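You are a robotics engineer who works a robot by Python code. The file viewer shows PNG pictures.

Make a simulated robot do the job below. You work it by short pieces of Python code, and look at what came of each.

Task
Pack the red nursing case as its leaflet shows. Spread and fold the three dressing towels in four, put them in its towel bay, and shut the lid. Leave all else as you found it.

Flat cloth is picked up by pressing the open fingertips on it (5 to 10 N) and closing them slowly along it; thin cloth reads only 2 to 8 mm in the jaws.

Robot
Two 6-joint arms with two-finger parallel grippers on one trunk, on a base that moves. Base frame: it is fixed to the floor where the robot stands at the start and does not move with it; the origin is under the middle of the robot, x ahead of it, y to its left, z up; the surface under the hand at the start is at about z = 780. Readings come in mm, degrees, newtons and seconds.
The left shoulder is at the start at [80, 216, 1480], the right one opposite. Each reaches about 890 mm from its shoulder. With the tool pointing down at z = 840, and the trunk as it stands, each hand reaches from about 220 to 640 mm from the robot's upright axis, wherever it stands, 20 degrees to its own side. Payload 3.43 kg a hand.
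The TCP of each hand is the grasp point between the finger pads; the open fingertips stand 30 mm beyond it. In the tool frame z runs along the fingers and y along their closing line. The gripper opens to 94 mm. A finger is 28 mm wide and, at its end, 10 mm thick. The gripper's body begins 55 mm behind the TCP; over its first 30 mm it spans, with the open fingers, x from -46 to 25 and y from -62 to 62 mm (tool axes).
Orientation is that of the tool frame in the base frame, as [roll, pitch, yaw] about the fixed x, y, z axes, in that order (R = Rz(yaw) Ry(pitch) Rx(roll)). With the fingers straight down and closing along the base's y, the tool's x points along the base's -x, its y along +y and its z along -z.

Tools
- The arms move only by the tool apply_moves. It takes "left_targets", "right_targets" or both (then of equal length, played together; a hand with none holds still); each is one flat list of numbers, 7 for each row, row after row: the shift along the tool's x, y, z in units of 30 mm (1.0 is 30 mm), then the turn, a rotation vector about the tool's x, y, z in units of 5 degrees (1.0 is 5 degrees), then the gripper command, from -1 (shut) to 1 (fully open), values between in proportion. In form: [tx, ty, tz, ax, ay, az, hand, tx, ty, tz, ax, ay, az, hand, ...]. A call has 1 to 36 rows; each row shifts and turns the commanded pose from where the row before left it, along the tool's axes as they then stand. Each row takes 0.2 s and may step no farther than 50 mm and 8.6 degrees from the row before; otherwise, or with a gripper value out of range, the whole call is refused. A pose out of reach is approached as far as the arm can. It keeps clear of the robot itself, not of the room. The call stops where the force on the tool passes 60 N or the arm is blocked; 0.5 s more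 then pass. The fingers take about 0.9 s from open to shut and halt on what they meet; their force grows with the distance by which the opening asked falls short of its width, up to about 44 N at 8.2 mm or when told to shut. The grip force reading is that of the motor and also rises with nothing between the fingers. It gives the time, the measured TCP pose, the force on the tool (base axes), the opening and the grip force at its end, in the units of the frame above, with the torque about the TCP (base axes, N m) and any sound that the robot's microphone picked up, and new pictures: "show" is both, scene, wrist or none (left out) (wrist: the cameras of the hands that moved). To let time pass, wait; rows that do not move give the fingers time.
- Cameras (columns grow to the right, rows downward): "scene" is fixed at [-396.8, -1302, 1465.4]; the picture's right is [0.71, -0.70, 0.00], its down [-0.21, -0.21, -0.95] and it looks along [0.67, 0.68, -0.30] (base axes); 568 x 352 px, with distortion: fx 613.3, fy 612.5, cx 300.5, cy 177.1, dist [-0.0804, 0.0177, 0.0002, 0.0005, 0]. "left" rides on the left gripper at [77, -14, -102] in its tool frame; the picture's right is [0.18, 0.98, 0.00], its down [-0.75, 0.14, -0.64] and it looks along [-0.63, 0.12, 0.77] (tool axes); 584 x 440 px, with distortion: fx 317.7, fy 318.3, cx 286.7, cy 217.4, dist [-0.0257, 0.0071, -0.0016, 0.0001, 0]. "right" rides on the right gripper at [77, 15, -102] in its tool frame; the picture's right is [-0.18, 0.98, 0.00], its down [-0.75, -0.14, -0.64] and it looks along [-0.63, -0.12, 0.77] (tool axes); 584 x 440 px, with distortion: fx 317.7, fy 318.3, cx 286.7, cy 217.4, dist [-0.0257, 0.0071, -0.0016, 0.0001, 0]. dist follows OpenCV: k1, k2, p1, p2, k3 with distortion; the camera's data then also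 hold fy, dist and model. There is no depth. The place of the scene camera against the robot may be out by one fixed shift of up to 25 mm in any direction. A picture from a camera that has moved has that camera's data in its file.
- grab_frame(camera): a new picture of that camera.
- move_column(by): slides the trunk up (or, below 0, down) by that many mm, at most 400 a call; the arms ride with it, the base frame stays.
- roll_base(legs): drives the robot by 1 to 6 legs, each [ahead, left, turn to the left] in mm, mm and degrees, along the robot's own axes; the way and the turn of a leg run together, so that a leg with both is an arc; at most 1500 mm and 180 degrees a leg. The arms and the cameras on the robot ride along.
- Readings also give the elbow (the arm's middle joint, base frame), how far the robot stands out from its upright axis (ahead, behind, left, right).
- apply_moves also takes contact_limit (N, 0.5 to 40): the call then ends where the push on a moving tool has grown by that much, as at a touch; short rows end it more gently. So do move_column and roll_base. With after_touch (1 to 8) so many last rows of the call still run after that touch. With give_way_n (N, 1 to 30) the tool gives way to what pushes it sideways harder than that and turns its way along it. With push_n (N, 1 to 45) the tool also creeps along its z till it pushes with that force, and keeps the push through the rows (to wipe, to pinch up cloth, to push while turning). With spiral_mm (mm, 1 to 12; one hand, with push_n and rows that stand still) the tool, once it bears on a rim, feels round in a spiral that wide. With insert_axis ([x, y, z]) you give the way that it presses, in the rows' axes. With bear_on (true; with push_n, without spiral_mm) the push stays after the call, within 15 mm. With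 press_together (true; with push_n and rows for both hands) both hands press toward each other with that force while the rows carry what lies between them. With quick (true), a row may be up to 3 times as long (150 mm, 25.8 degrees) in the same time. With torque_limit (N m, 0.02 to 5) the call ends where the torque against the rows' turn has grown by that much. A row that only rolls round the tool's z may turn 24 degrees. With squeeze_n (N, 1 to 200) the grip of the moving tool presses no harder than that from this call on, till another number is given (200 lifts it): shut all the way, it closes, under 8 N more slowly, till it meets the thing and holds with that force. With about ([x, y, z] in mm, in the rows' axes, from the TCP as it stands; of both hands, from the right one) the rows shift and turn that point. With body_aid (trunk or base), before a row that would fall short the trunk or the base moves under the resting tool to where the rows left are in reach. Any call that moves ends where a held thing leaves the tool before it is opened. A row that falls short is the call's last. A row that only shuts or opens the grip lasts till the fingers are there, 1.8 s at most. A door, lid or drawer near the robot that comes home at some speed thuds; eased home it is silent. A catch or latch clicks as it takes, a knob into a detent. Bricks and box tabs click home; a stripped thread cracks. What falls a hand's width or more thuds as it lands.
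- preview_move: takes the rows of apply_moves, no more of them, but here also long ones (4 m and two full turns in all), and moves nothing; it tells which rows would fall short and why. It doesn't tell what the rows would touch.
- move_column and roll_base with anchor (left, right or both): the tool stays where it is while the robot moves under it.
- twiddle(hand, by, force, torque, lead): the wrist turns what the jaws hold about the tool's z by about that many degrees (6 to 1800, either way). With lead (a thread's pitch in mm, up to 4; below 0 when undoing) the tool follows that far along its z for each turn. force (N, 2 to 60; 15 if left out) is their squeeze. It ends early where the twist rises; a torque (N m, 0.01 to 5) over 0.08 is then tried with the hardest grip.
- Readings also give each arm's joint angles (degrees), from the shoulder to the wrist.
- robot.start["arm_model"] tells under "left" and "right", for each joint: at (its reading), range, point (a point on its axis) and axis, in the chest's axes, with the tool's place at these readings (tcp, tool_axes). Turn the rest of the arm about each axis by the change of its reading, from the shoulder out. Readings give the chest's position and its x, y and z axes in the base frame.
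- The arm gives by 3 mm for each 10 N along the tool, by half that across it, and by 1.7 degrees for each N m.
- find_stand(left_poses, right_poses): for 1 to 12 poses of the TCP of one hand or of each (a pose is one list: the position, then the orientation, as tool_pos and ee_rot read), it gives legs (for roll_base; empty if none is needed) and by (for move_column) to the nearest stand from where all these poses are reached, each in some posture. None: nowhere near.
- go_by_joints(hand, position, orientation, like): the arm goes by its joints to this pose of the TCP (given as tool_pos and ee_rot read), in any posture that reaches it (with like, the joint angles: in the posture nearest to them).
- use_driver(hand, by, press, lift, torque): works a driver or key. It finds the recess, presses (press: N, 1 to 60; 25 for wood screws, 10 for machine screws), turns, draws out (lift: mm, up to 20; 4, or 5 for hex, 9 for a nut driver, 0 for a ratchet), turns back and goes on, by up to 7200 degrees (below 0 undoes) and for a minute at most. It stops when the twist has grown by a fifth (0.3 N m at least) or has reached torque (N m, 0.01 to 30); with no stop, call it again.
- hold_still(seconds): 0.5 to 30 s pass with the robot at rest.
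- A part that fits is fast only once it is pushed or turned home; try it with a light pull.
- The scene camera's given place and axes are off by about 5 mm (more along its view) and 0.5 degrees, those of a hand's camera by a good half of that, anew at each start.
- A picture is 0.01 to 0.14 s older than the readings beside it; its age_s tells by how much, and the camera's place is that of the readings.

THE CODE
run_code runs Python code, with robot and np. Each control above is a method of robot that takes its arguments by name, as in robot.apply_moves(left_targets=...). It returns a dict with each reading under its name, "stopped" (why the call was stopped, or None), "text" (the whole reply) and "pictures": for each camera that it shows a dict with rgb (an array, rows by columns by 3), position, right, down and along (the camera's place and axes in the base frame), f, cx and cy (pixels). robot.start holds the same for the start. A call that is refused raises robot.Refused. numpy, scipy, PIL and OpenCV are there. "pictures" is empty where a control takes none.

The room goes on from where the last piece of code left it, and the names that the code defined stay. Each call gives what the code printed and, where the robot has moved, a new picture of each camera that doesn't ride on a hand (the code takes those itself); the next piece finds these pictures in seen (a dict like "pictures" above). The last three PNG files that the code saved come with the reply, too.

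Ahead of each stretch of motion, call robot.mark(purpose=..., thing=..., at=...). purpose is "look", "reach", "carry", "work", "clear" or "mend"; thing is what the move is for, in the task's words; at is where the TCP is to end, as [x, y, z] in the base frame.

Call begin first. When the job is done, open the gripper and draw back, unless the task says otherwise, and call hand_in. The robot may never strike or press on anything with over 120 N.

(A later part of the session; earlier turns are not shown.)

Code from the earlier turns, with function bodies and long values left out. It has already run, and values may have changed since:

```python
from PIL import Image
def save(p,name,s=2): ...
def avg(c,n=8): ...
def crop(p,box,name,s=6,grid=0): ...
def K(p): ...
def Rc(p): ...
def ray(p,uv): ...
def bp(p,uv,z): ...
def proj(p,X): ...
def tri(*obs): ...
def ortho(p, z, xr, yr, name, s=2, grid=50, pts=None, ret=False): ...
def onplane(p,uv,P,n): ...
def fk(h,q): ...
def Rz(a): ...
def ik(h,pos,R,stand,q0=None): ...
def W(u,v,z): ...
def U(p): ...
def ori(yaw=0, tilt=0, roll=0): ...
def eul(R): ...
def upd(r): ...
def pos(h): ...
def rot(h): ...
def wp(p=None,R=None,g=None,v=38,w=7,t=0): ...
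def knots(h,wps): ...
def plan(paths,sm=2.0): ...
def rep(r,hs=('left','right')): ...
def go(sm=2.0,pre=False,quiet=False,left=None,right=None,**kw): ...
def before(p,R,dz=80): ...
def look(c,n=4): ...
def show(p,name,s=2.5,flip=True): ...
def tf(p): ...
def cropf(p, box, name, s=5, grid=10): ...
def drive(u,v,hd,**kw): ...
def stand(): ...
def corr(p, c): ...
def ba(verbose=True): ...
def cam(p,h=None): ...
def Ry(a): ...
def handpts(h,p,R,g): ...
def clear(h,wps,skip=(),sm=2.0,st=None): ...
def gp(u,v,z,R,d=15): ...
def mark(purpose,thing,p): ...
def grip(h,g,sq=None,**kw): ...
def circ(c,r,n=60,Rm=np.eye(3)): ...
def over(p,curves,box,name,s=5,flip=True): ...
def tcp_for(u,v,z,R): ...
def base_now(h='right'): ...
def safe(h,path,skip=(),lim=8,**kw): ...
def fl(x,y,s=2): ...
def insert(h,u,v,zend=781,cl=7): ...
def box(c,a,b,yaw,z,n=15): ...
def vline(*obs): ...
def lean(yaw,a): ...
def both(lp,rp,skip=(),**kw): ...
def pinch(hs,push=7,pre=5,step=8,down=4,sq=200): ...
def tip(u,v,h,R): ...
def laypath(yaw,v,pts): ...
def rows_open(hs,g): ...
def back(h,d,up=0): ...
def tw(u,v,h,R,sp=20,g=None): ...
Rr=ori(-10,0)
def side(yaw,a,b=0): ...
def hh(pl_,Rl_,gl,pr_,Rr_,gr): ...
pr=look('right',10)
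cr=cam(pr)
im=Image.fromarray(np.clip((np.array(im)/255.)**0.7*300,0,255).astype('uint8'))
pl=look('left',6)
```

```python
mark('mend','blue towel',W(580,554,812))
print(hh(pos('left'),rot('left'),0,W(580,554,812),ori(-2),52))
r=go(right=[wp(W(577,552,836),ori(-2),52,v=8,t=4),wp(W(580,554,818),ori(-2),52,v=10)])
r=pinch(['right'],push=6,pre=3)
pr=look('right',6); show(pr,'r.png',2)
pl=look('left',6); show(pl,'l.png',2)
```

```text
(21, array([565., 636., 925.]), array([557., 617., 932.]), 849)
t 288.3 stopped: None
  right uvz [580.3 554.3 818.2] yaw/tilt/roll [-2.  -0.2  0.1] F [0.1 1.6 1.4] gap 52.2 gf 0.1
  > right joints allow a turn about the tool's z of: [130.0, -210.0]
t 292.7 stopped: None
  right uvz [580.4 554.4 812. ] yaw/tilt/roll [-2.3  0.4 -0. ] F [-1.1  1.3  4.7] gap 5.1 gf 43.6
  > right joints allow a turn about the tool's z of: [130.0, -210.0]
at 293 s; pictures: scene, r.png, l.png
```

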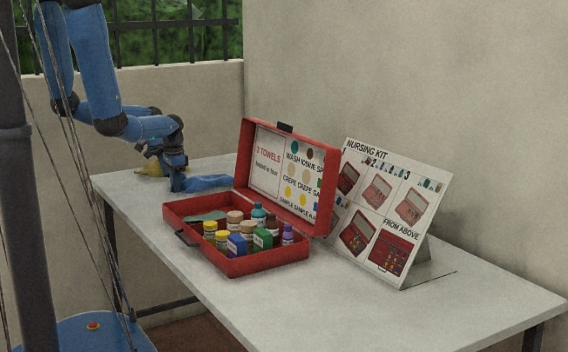

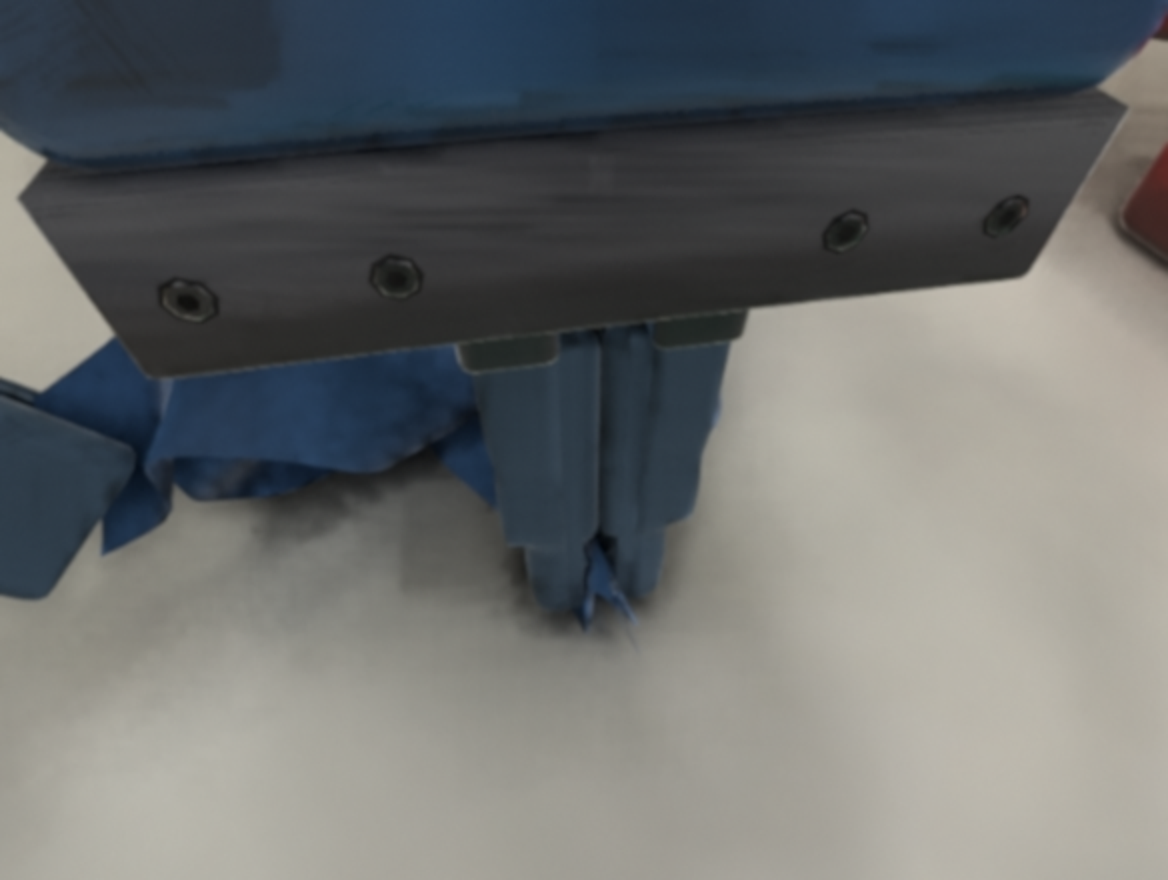

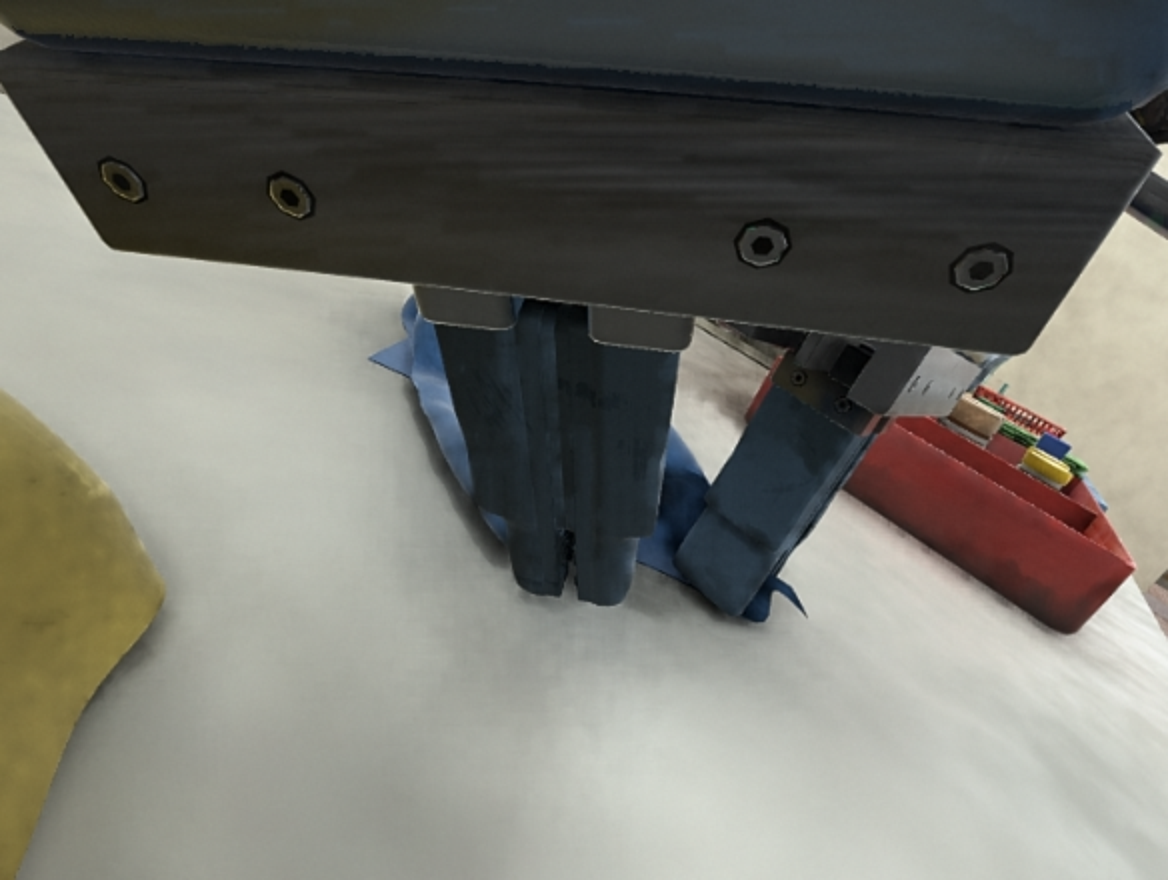

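```python
lp=[wp(W(600,665,870),side(-55,30),0,v=16),wp(W(650,650,960),side(-50,12),v=28),wp(W(690,640,1040),side(-45,0),v=28)]
rp=[wp(W(584,548,836),ori(0),0,v=10),wp(W(640,480,945),ori(25),v=32),wp(W(690,450,1040),ori(40),v=28)]
mark('mend','blue towel',W(690,450,1040))
r=both(lp,rp)
pr=look('right',6); show(pr,'r.png',2)
pl=look('left',6); show(pl,'l.png',2)
crop(look('scene',8),(110,70,290,230),'c.png',6)
```

```text
left 12 rows; ik err 16.7 {} q [ -17.1   15.4    0.   103.4   -0.  -115.   -28.3]
right 13 rows; ik err 18.0 {} q [ -15.1   14.3    0.   104.8    0.  -115.   -24.5]
13 left hand would fall short: row 11, 12, 13 (row 11: joint 5 at its end (1 is at the shoulder); short by 8.0 mm and 1.0 degrees; the last pose is in reach with the trunk moved by 50.0 mm; with body_aid the robot looks for a place from which the rows are in reach)
right hand would fall short: row 11, 12, 13 (row 11: joint 5 at its end (1 is at the shoulder); short by 9.0 mm and 1.0 degrees; the last pose is in reach with the trunk moved by 50.0 mm; with body_aid the robot looks for a place from which the rows are in reach)
NOT RUN
at 293 s; pictures: scene, r.png, l.png, c.png
```

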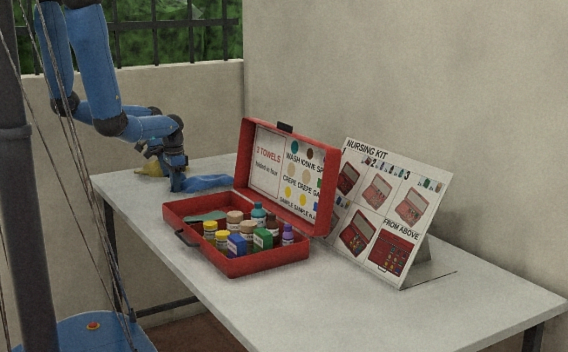

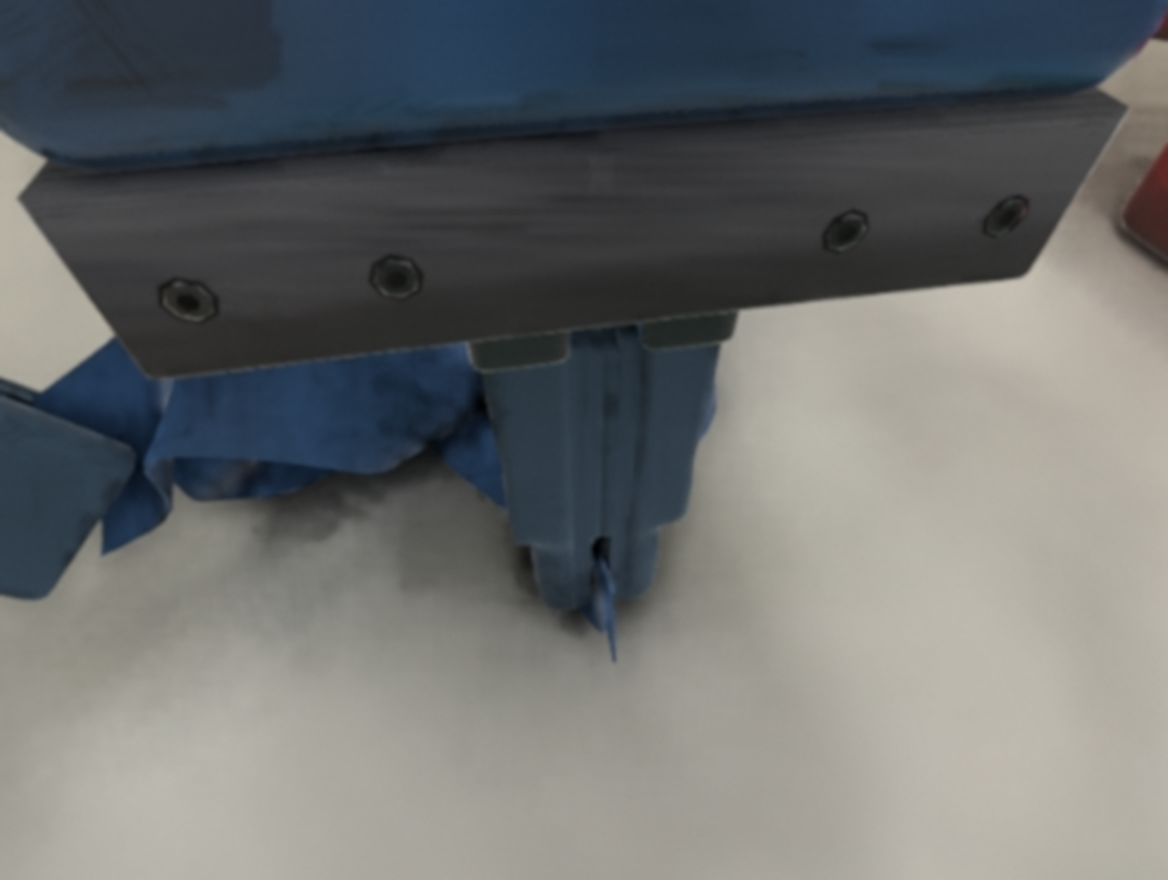

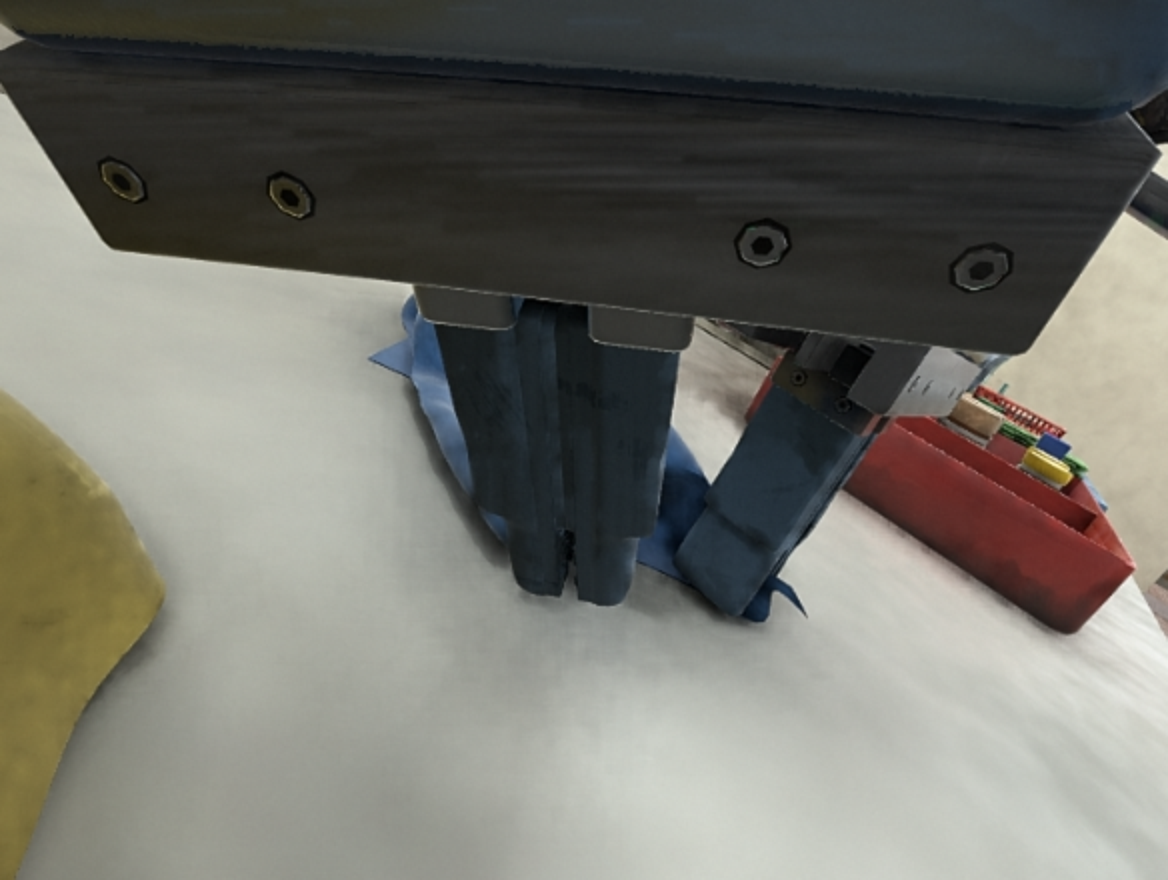

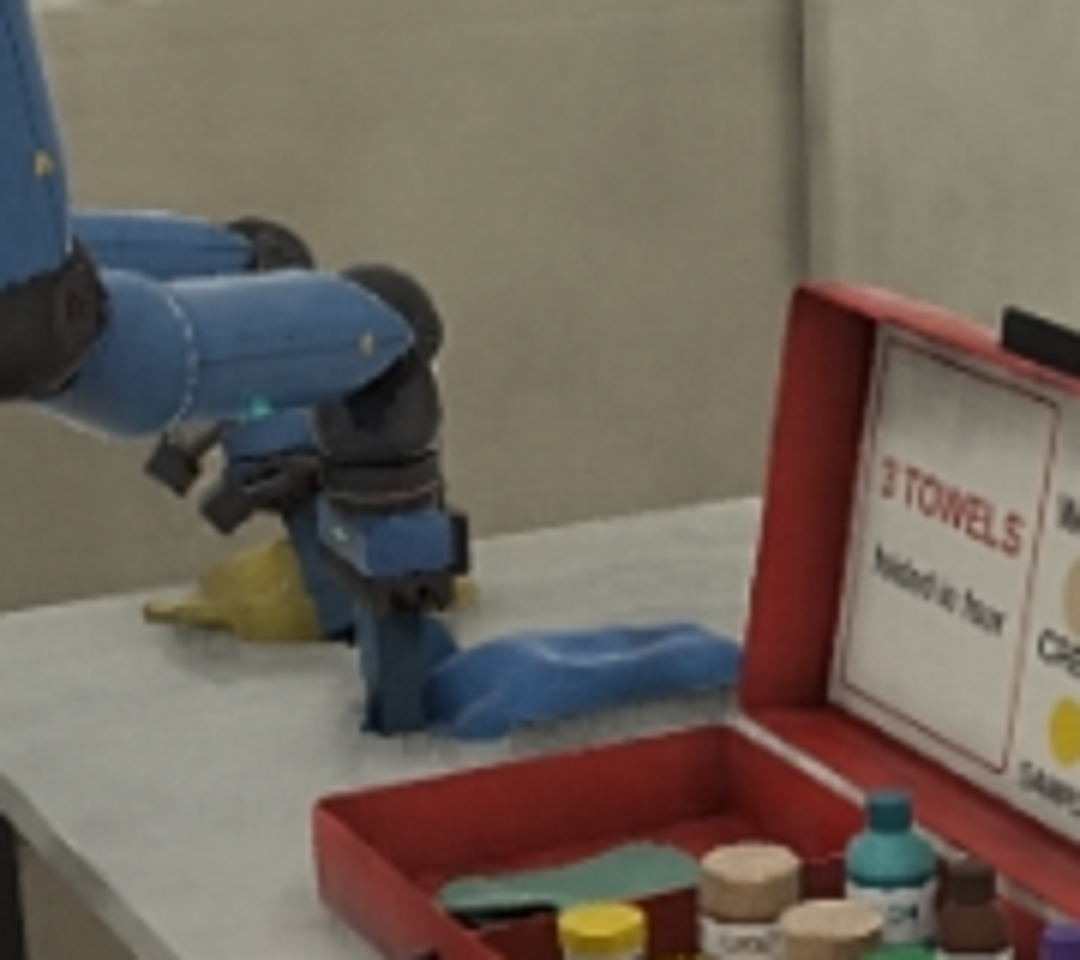

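```python
lp=[wp(W(600,665,870),side(-55,30),0,v=16),wp(W(650,650,960),side(-50,14,10),v=28),wp(W(690,645,1060),side(-45,0,24),v=28)]
rp=[wp(W(584,548,836),ori(0),0,v=10),wp(W(640,484,945),lean(25,8),v=32),wp(W(690,455,1060),lean(40,24),v=28)]
mark('mend','blue towel',W(690,455,1060))
r=both(lp,rp)
if r:
    pr=look('right',6); show(pr,'r.png',2)
    pl=look('left',6); show(pl,'l.png',2)
    crop(look('scene',8),(110,70,290,230),'c.png',6)
```

```text
left 12 rows; ik err 0.0 {} q [ -20.2    6.     0.   118.6   -8.1 -101.7  -28.4]
right 14 rows; ik err 0.0 {} q [ -19.5    5.5    0.   119.2   -8.1 -101.9  -23.4]
14 every row is in reach
t 296.7 stopped: None
  left uvz [ 691.   645.  1060.2] yaw/tilt/roll [-47.5  16.6  17.4] F [-0.6 -0.2 -1.8] gap 1.9 gf 32.9
  right uvz [ 691.2  454.8 1057. ] yaw/tilt/roll [ 42.6  18.  -15.8] F [-0.1  1.3  0.7] gap 2.2 gf 42.7
  > left joints allow a turn about the tool's z of: [140.0, -200.0]
  > right joints allow a turn about the tool's z of: [190.0, -140.0]
at 298 s; pictures: scene, r.png, l.png, c.png
```

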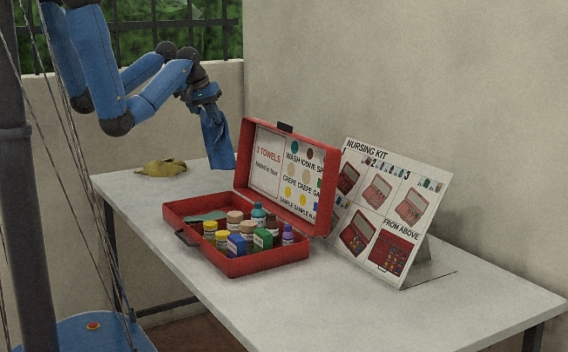

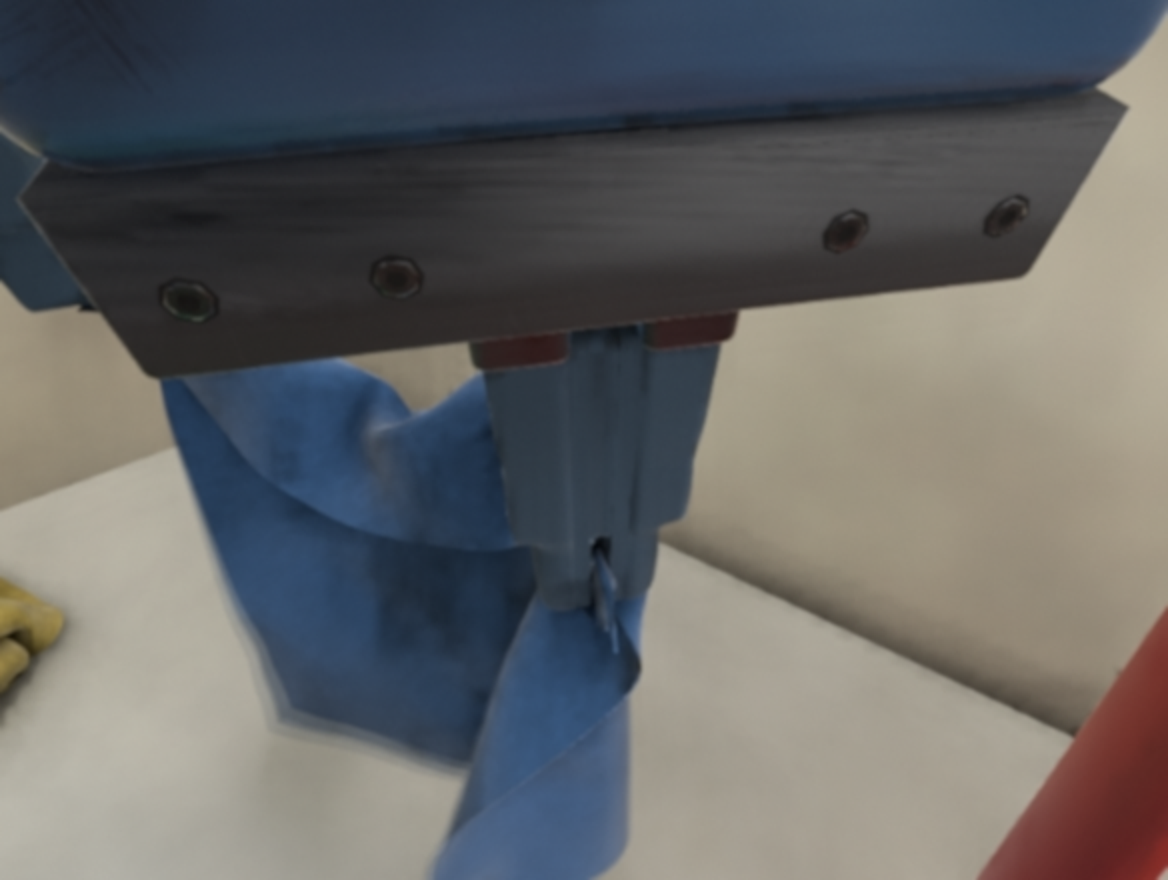

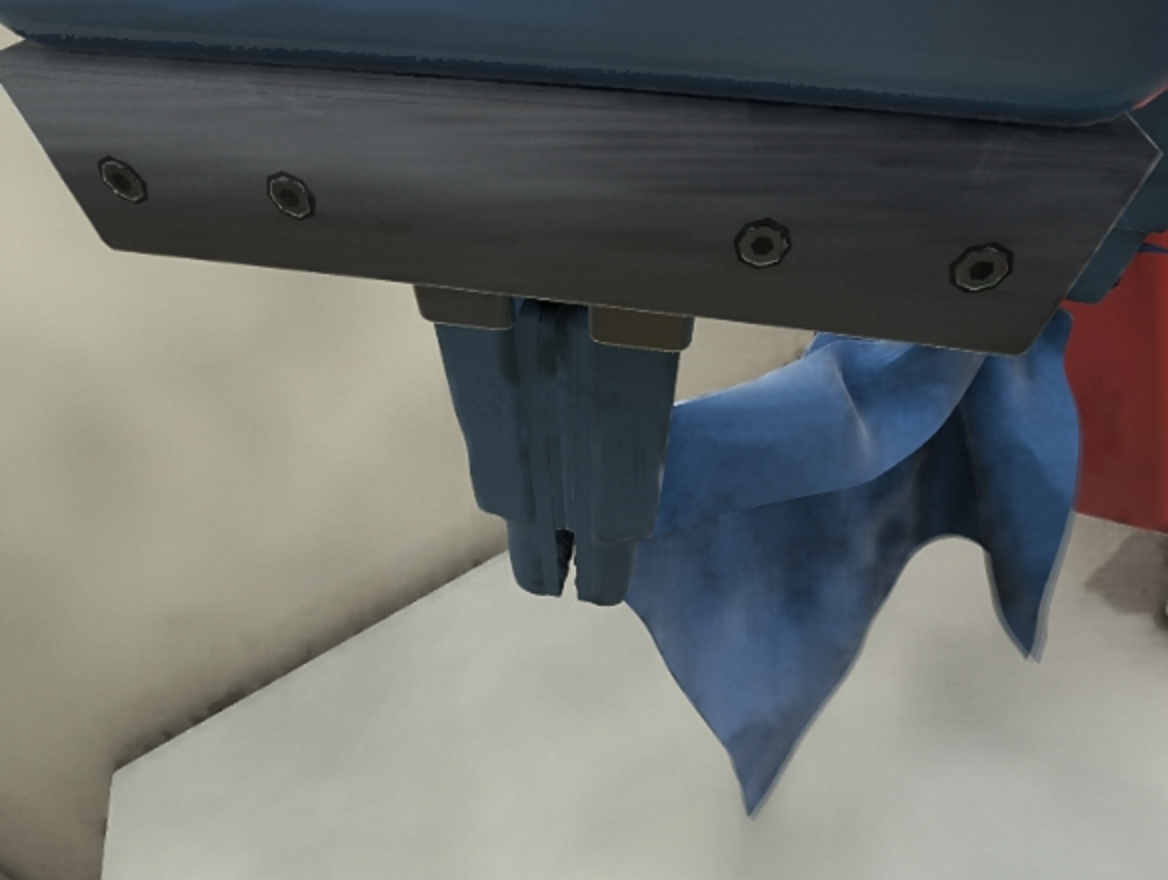

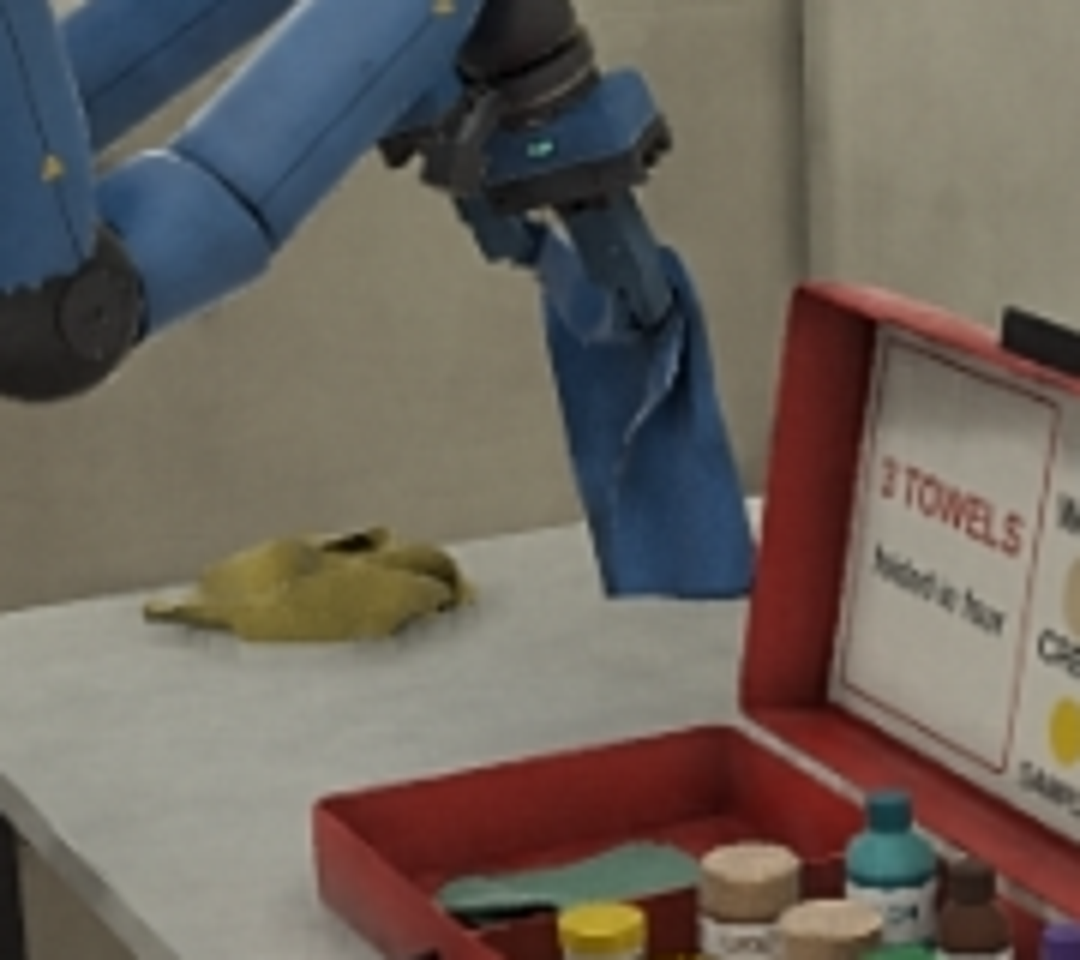

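```python
lp=[wp(W(735,662,1070),lean(-48,24),0,v=12)]
rp=[wp(W(735,432,1070),lean(48,24),0,v=12)]
mark('mend','blue towel',W(735,432,1070))
r=both(lp,rp)
if r:
    pr=look('right',6); show(pr,'r.png',2)
    pl=look('left',6); show(pl,'l.png',2)
    crop(look('scene',8),(110,70,290,230),'c.png',6)
```

```text
left 7 rows; ik err 0.0 {} q [ -15.7   12.1    0.   112.4   -6.3 -101.3  -35.2]
right 7 rows; ik err 0.0 {} q [ -14.    11.5    0.   113.3   -5.9 -101.5  -36. ]
7 every row is in reach
t 300.1 stopped: None
  left uvz [ 735.4  658.3 1069.5] yaw/tilt/roll [-51.3  16.1  18.1] F [  0.9 -10.9  -0.9] gap 2.0 gf 32.9
  right uvz [ 735.9  435.3 1070.3] yaw/tilt/roll [ 51.4  16.2 -17.8] F [ 1.2 11.2  0.1] gap 2.4 gf 42.6
  > left joints allow a turn about the tool's z of: [130.0, -200.0]
  > right joints allow a turn about the tool's z of: [200.0, -130.0]
at 302 s; pictures: scene, r.png, l.png, c.png
```

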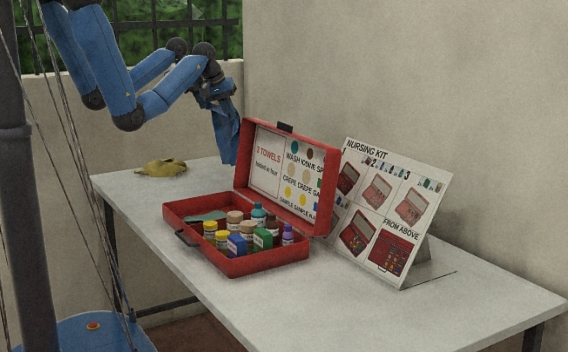

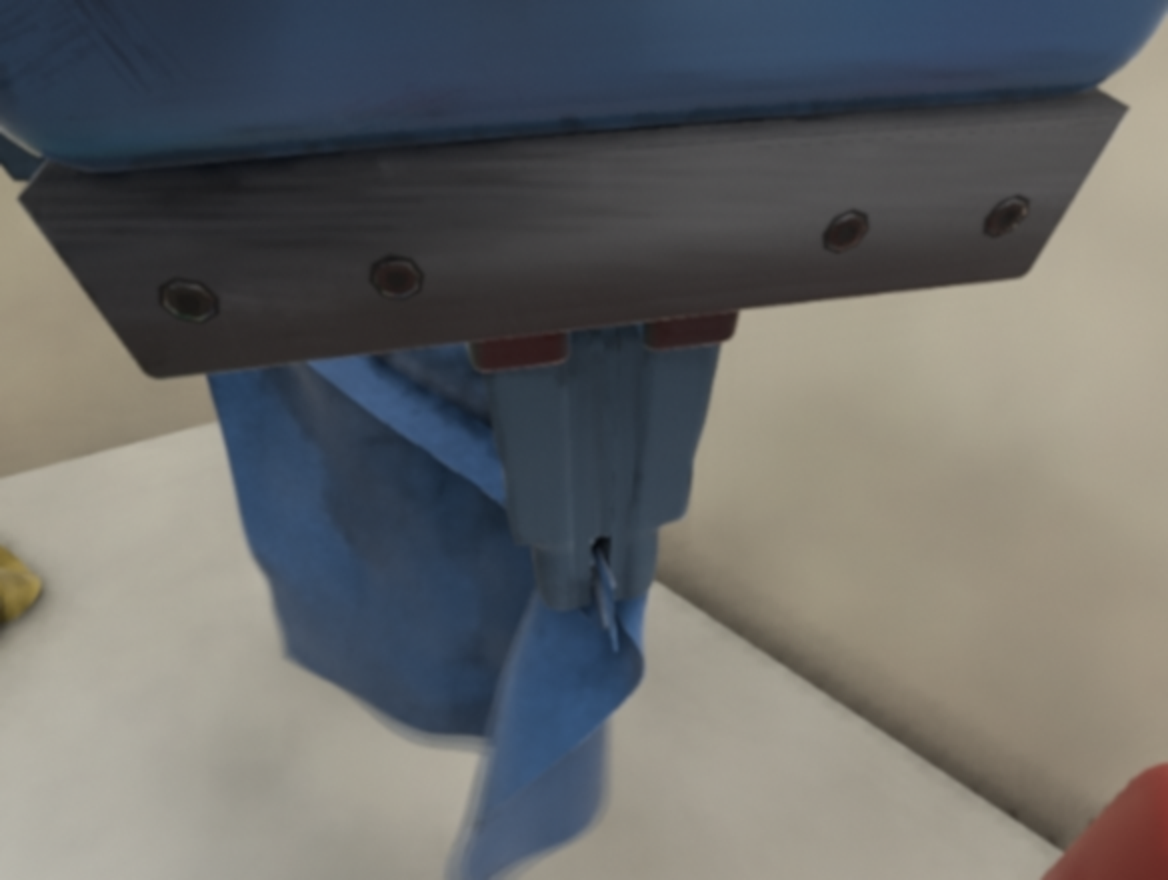

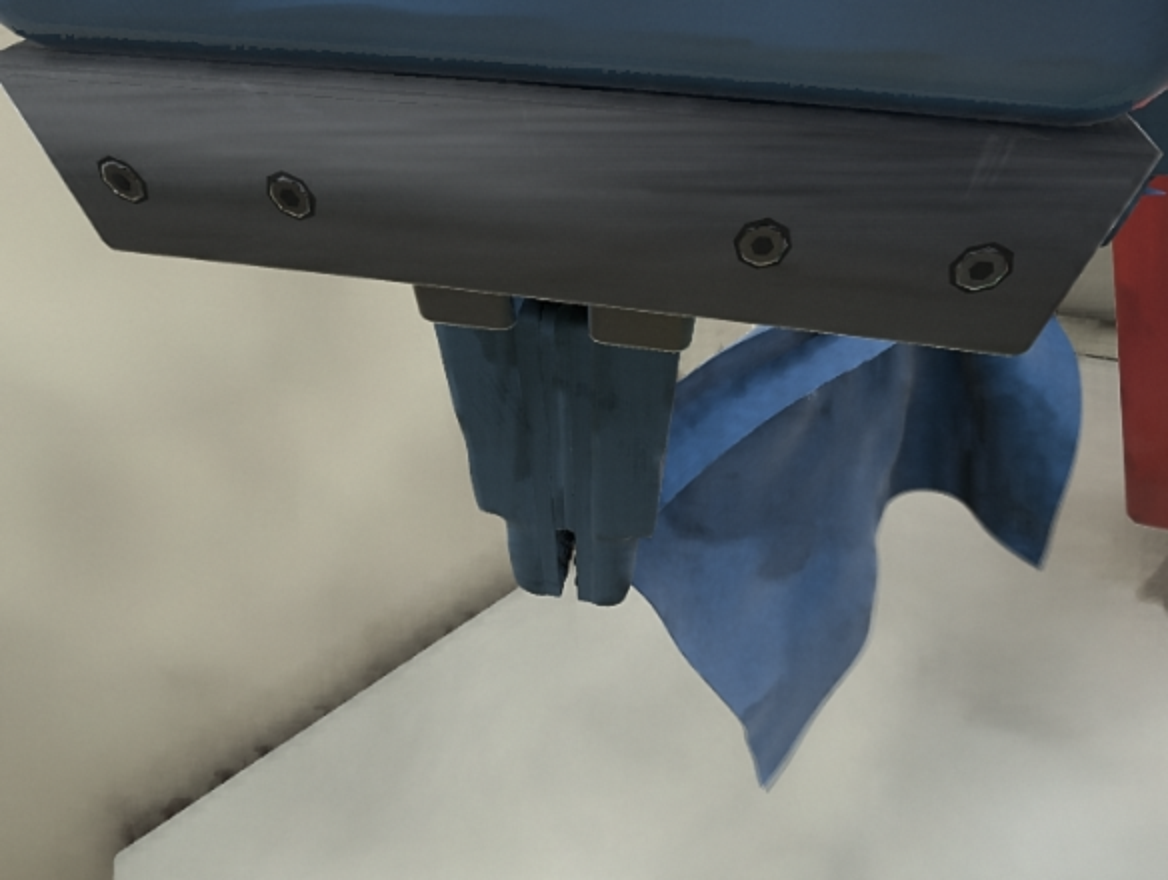

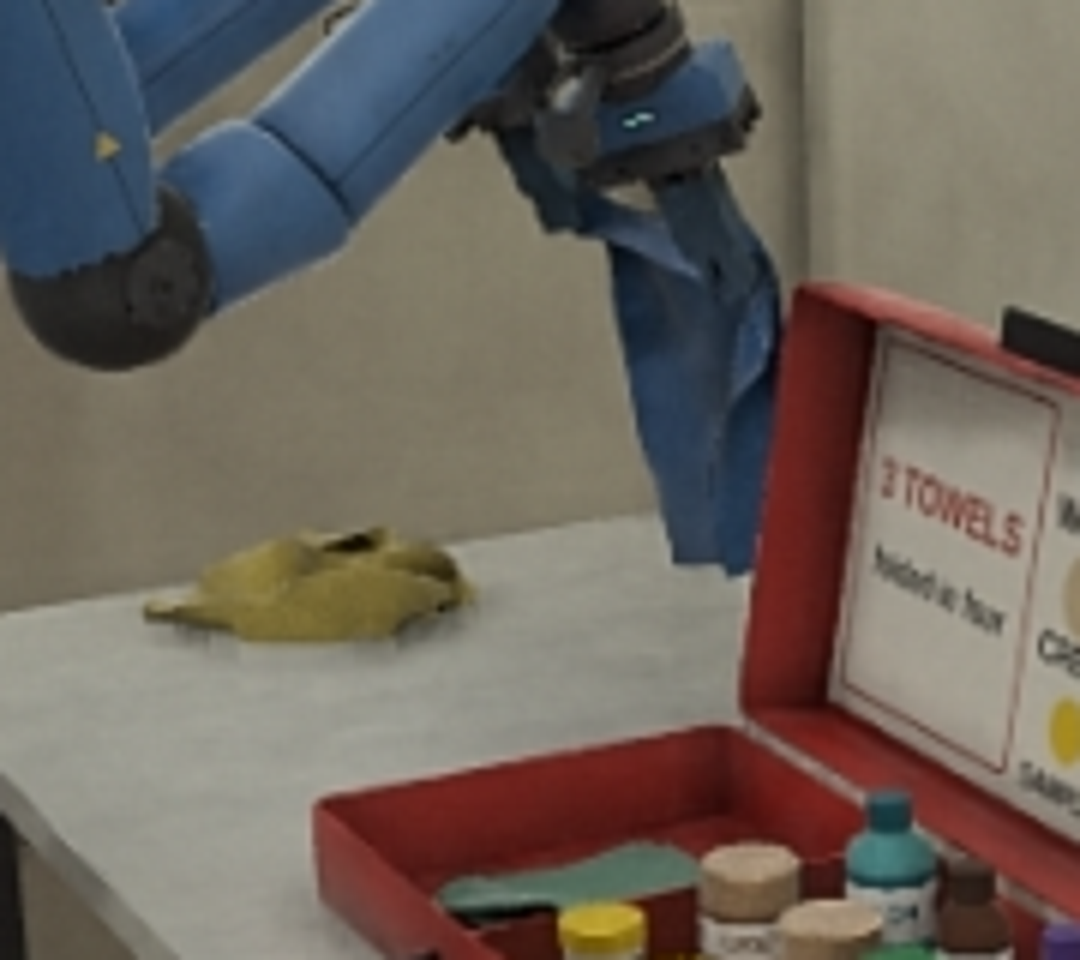

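```python
ps=look('scene',8);cs=cam(ps);cl=cam(pl);cr=cam(pr)
sc=lambda x,y:(110+x/6-.5,70+y/6-.5)
print(tri((cl,fl(765,790)),(cr,fl(287,657))))
print(tri((cl,fl(765,790)),(cs,sc(675,563))))
print(tri((cl,fl(1040,568)),(cs,sc(730,575))))
print(tri((cl,fl(870,640)),(cr,fl(420,735))))
print(bp(cl,fl(925,490),800),bp(cl,fl(880,530),800),bp(cl,fl(980,515),800))
print(U(pos('left')+30*rot('left')[:,2]),U(pos('right')+30*rot('right')[:,2]))
```

```text
(array([774.9, 597. , 839. ]), [0.6556940761884602, 0.6556940761884056])
(array([774.8, 597.4, 842. ]), [1.8754001202318555, 1.8754001202317516])
(array([736.5, 437.3, 880.9]), [0.8317186915965068, 0.8317186915967592])
(array([783.4, 507. , 856.6]), [2.1670208346941653, 2.167020834693982])
[863.5 317.5 800. ] [863.  376.7 800. ] [818.9 323.2 800. ]
[ 747.6  657.9 1042.1] [ 748.1  435.8 1042.9]
at 302 s; pictures: none, as the robot has not moved
```

```python
pts=[(825,245,22,22),(812,200,18,18),(730,140,10,30),(640,62,4,32),(585,20,0,24),(562,9,0,14)]
lp=laypath(-48,653,pts);rp=laypath(48,439,pts)
mark('mend','blue towel',rp[-1]['p'])
r=both(lp,rp)
if r:
    pr=look('right',6); show(pr,'r.png',2)
    pl=look('left',6); show(pl,'l.png',2)
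    crop(look('scene',8),(110,100,290,240),'c.png',6)
```

```text
left 20 rows; ik err 0.0 {} q [-21.6  -6.    0.   91.    0.  -85.  -26.8]
right 20 rows; ik err 0.0 {} q [-19.5  -6.9   0.   91.9   0.  -85.  -28.1]
20 every row is in reach
t 306.2 stopped: None
  left uvz [562.3 655.1 821.1] yaw/tilt/roll [-47.2   0.1   0.3] F [-0.3 -2.  -0.5] gap 2.0 gf 33.3
  right uvz [562.  437.1 820.2] yaw/tilt/roll [47.2 -0.3 -0.5] F [1.1 5.2 1. ] gap 2.2 gf 42.6
  > left joints allow a turn about the tool's z of: [140.0, -190.0]
  > right joints allow a turn about the tool's z of: [200.0, -140.0]
at 306 s; pictures: scene, r.png, l.png, c.png
```

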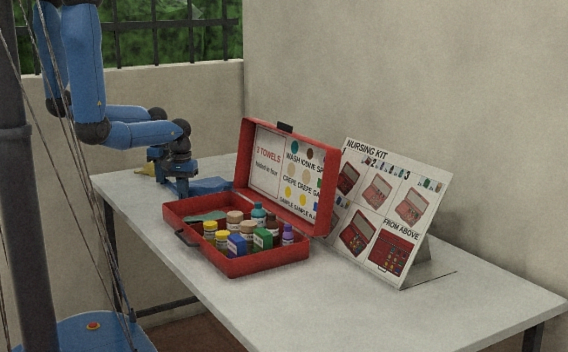

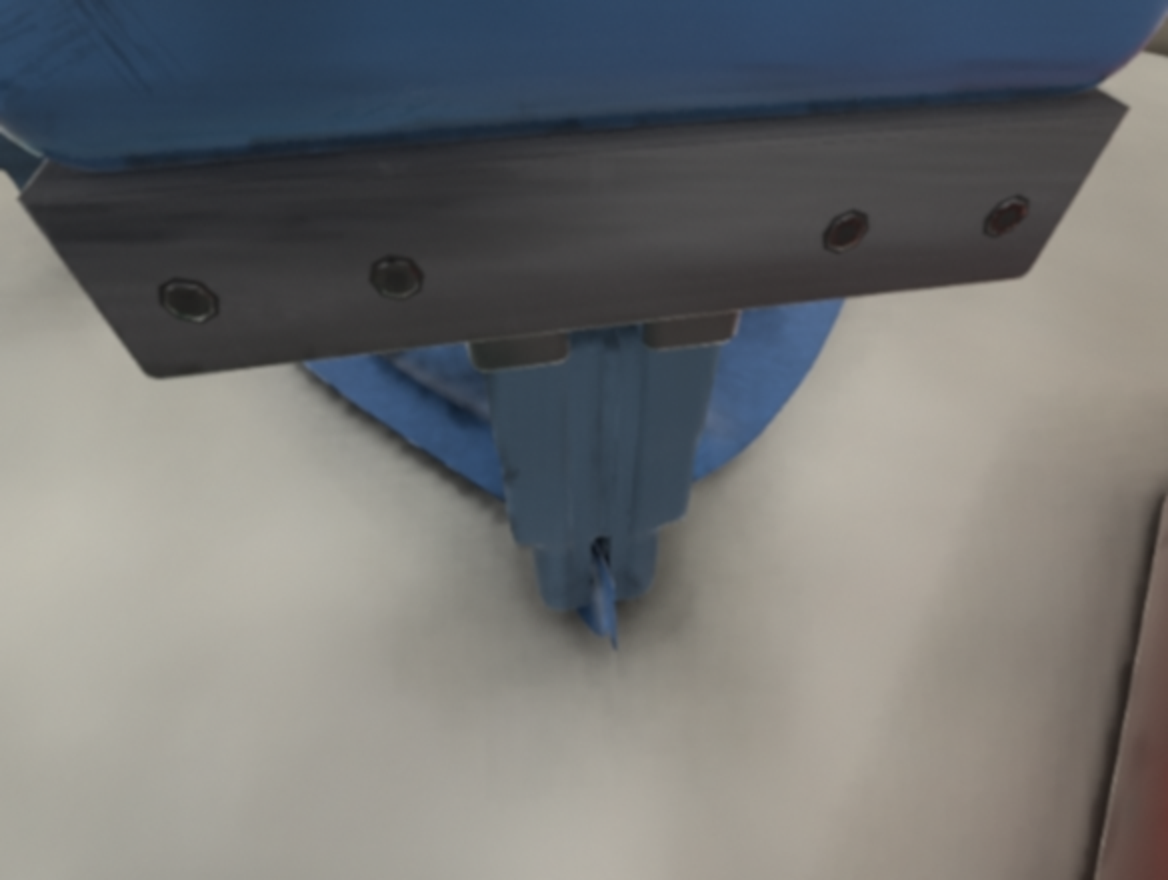

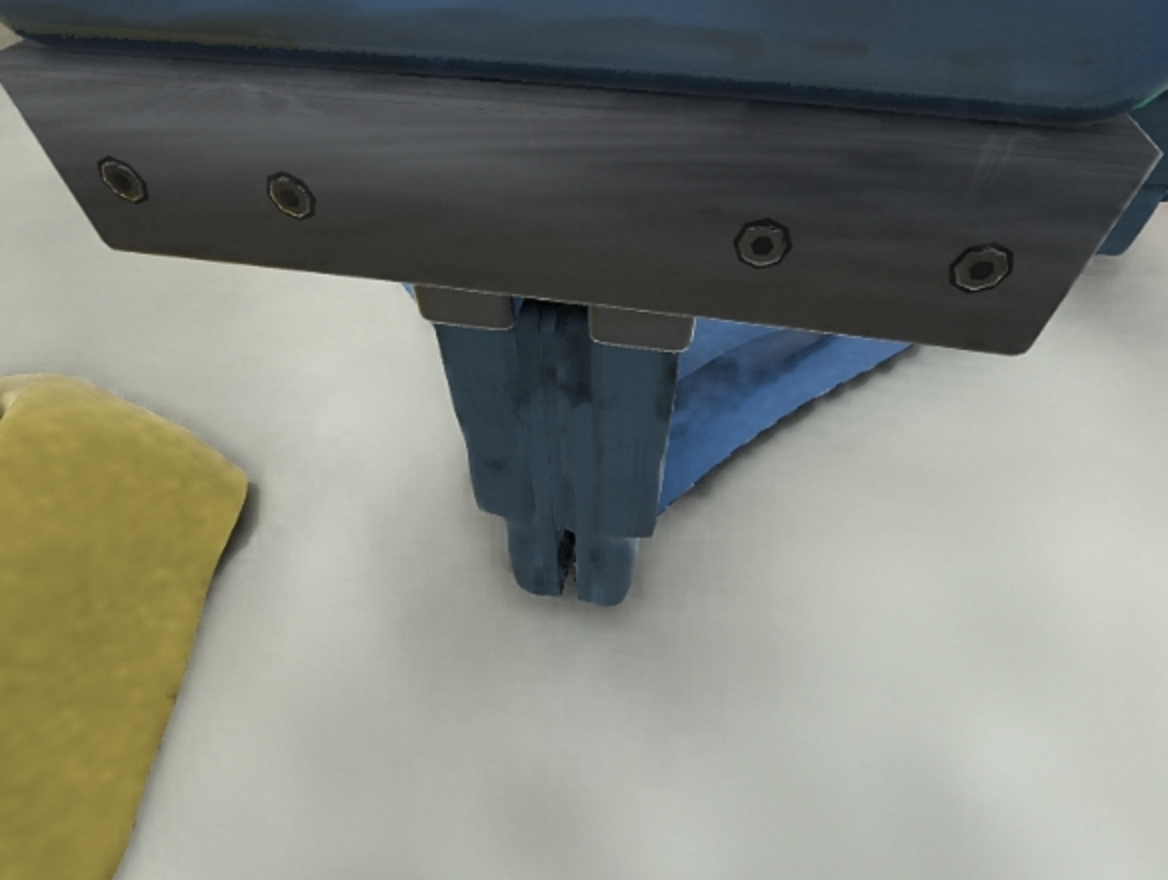

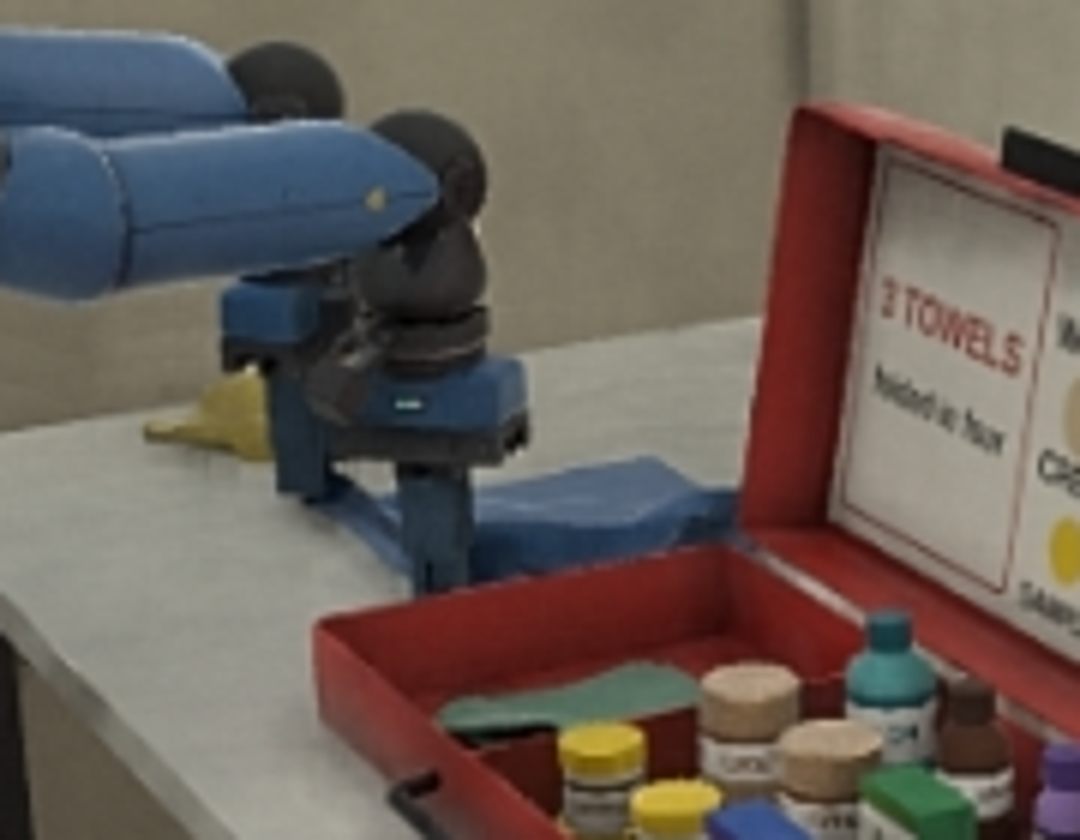

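```python
mark('clear','blue towel',W(640,450,960))
rows_open(['left','right'],30)
lp=[wp(W(556,660,850),g=44,v=14),wp(W(600,670,930),lean(-60,10),56,v=30),wp(W(650,680,985),lean(-70,14),56,v=26)]
rp=[wp(W(556,432,850),g=44,v=14),wp(W(600,440,930),lean(55,10),56,v=30),wp(W(650,440,985),lean(60,14),56,v=26)]
r=both(lp,rp)
if r:
    pr=look('right',6); show(pr,'r.png',2)
    pl=look('left',6); show(pl,'l.png',2)
    crop(look('scene',8),(110,100,290,240),'c.png',6)
```

```text
t 307.5 stopped: None
  left uvz [561.6 655.8 820.6] yaw/tilt/roll [-47.2  -0.2   0.1] F [ 0.9  0.9 -1.9] gap 29.9 gf 0.1
  right uvz [561.9 437.  819.8] yaw/tilt/roll [47.2 -0.2 -0.4] F [-0.2  0.5  1.1] gap 30.3 gf 0.0
  > left joints allow a turn about the tool's z of: [140.0, -190.0]
  > right joints allow a turn about the tool's z of: [200.0, -140.0]
left 11 rows; ik err 0.0 {} q [-15.   -0.4   0.  113.8  -3.6 -99.9 -56.4]
right 11 rows; ik err 0.0 {} q [ -17.5    0.     0.   113.4   -4.3 -100.   -43.4]
11 every row is in reach
t 310.1 stopped: None
  left uvz [649.9 679.9 984.9] yaw/tilt/roll [-70.8   4.6  13.3] F [-0.6  0.6  0.3] gap 55.9 gf 0.1
  right uvz [650.4 439.1 985.1] yaw/tilt/roll [ 60.6   6.5 -11.8] F [ 0.7  0.1 -1.4] gap 56.3 gf 0.0
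  > left joints allow a turn about the tool's z of: [110.0, -220.0]
  > right joints allow a turn about the tool's z of: [210.0, -120.0]
at 310 s; pictures: scene, r.png, l.png, c.png
```

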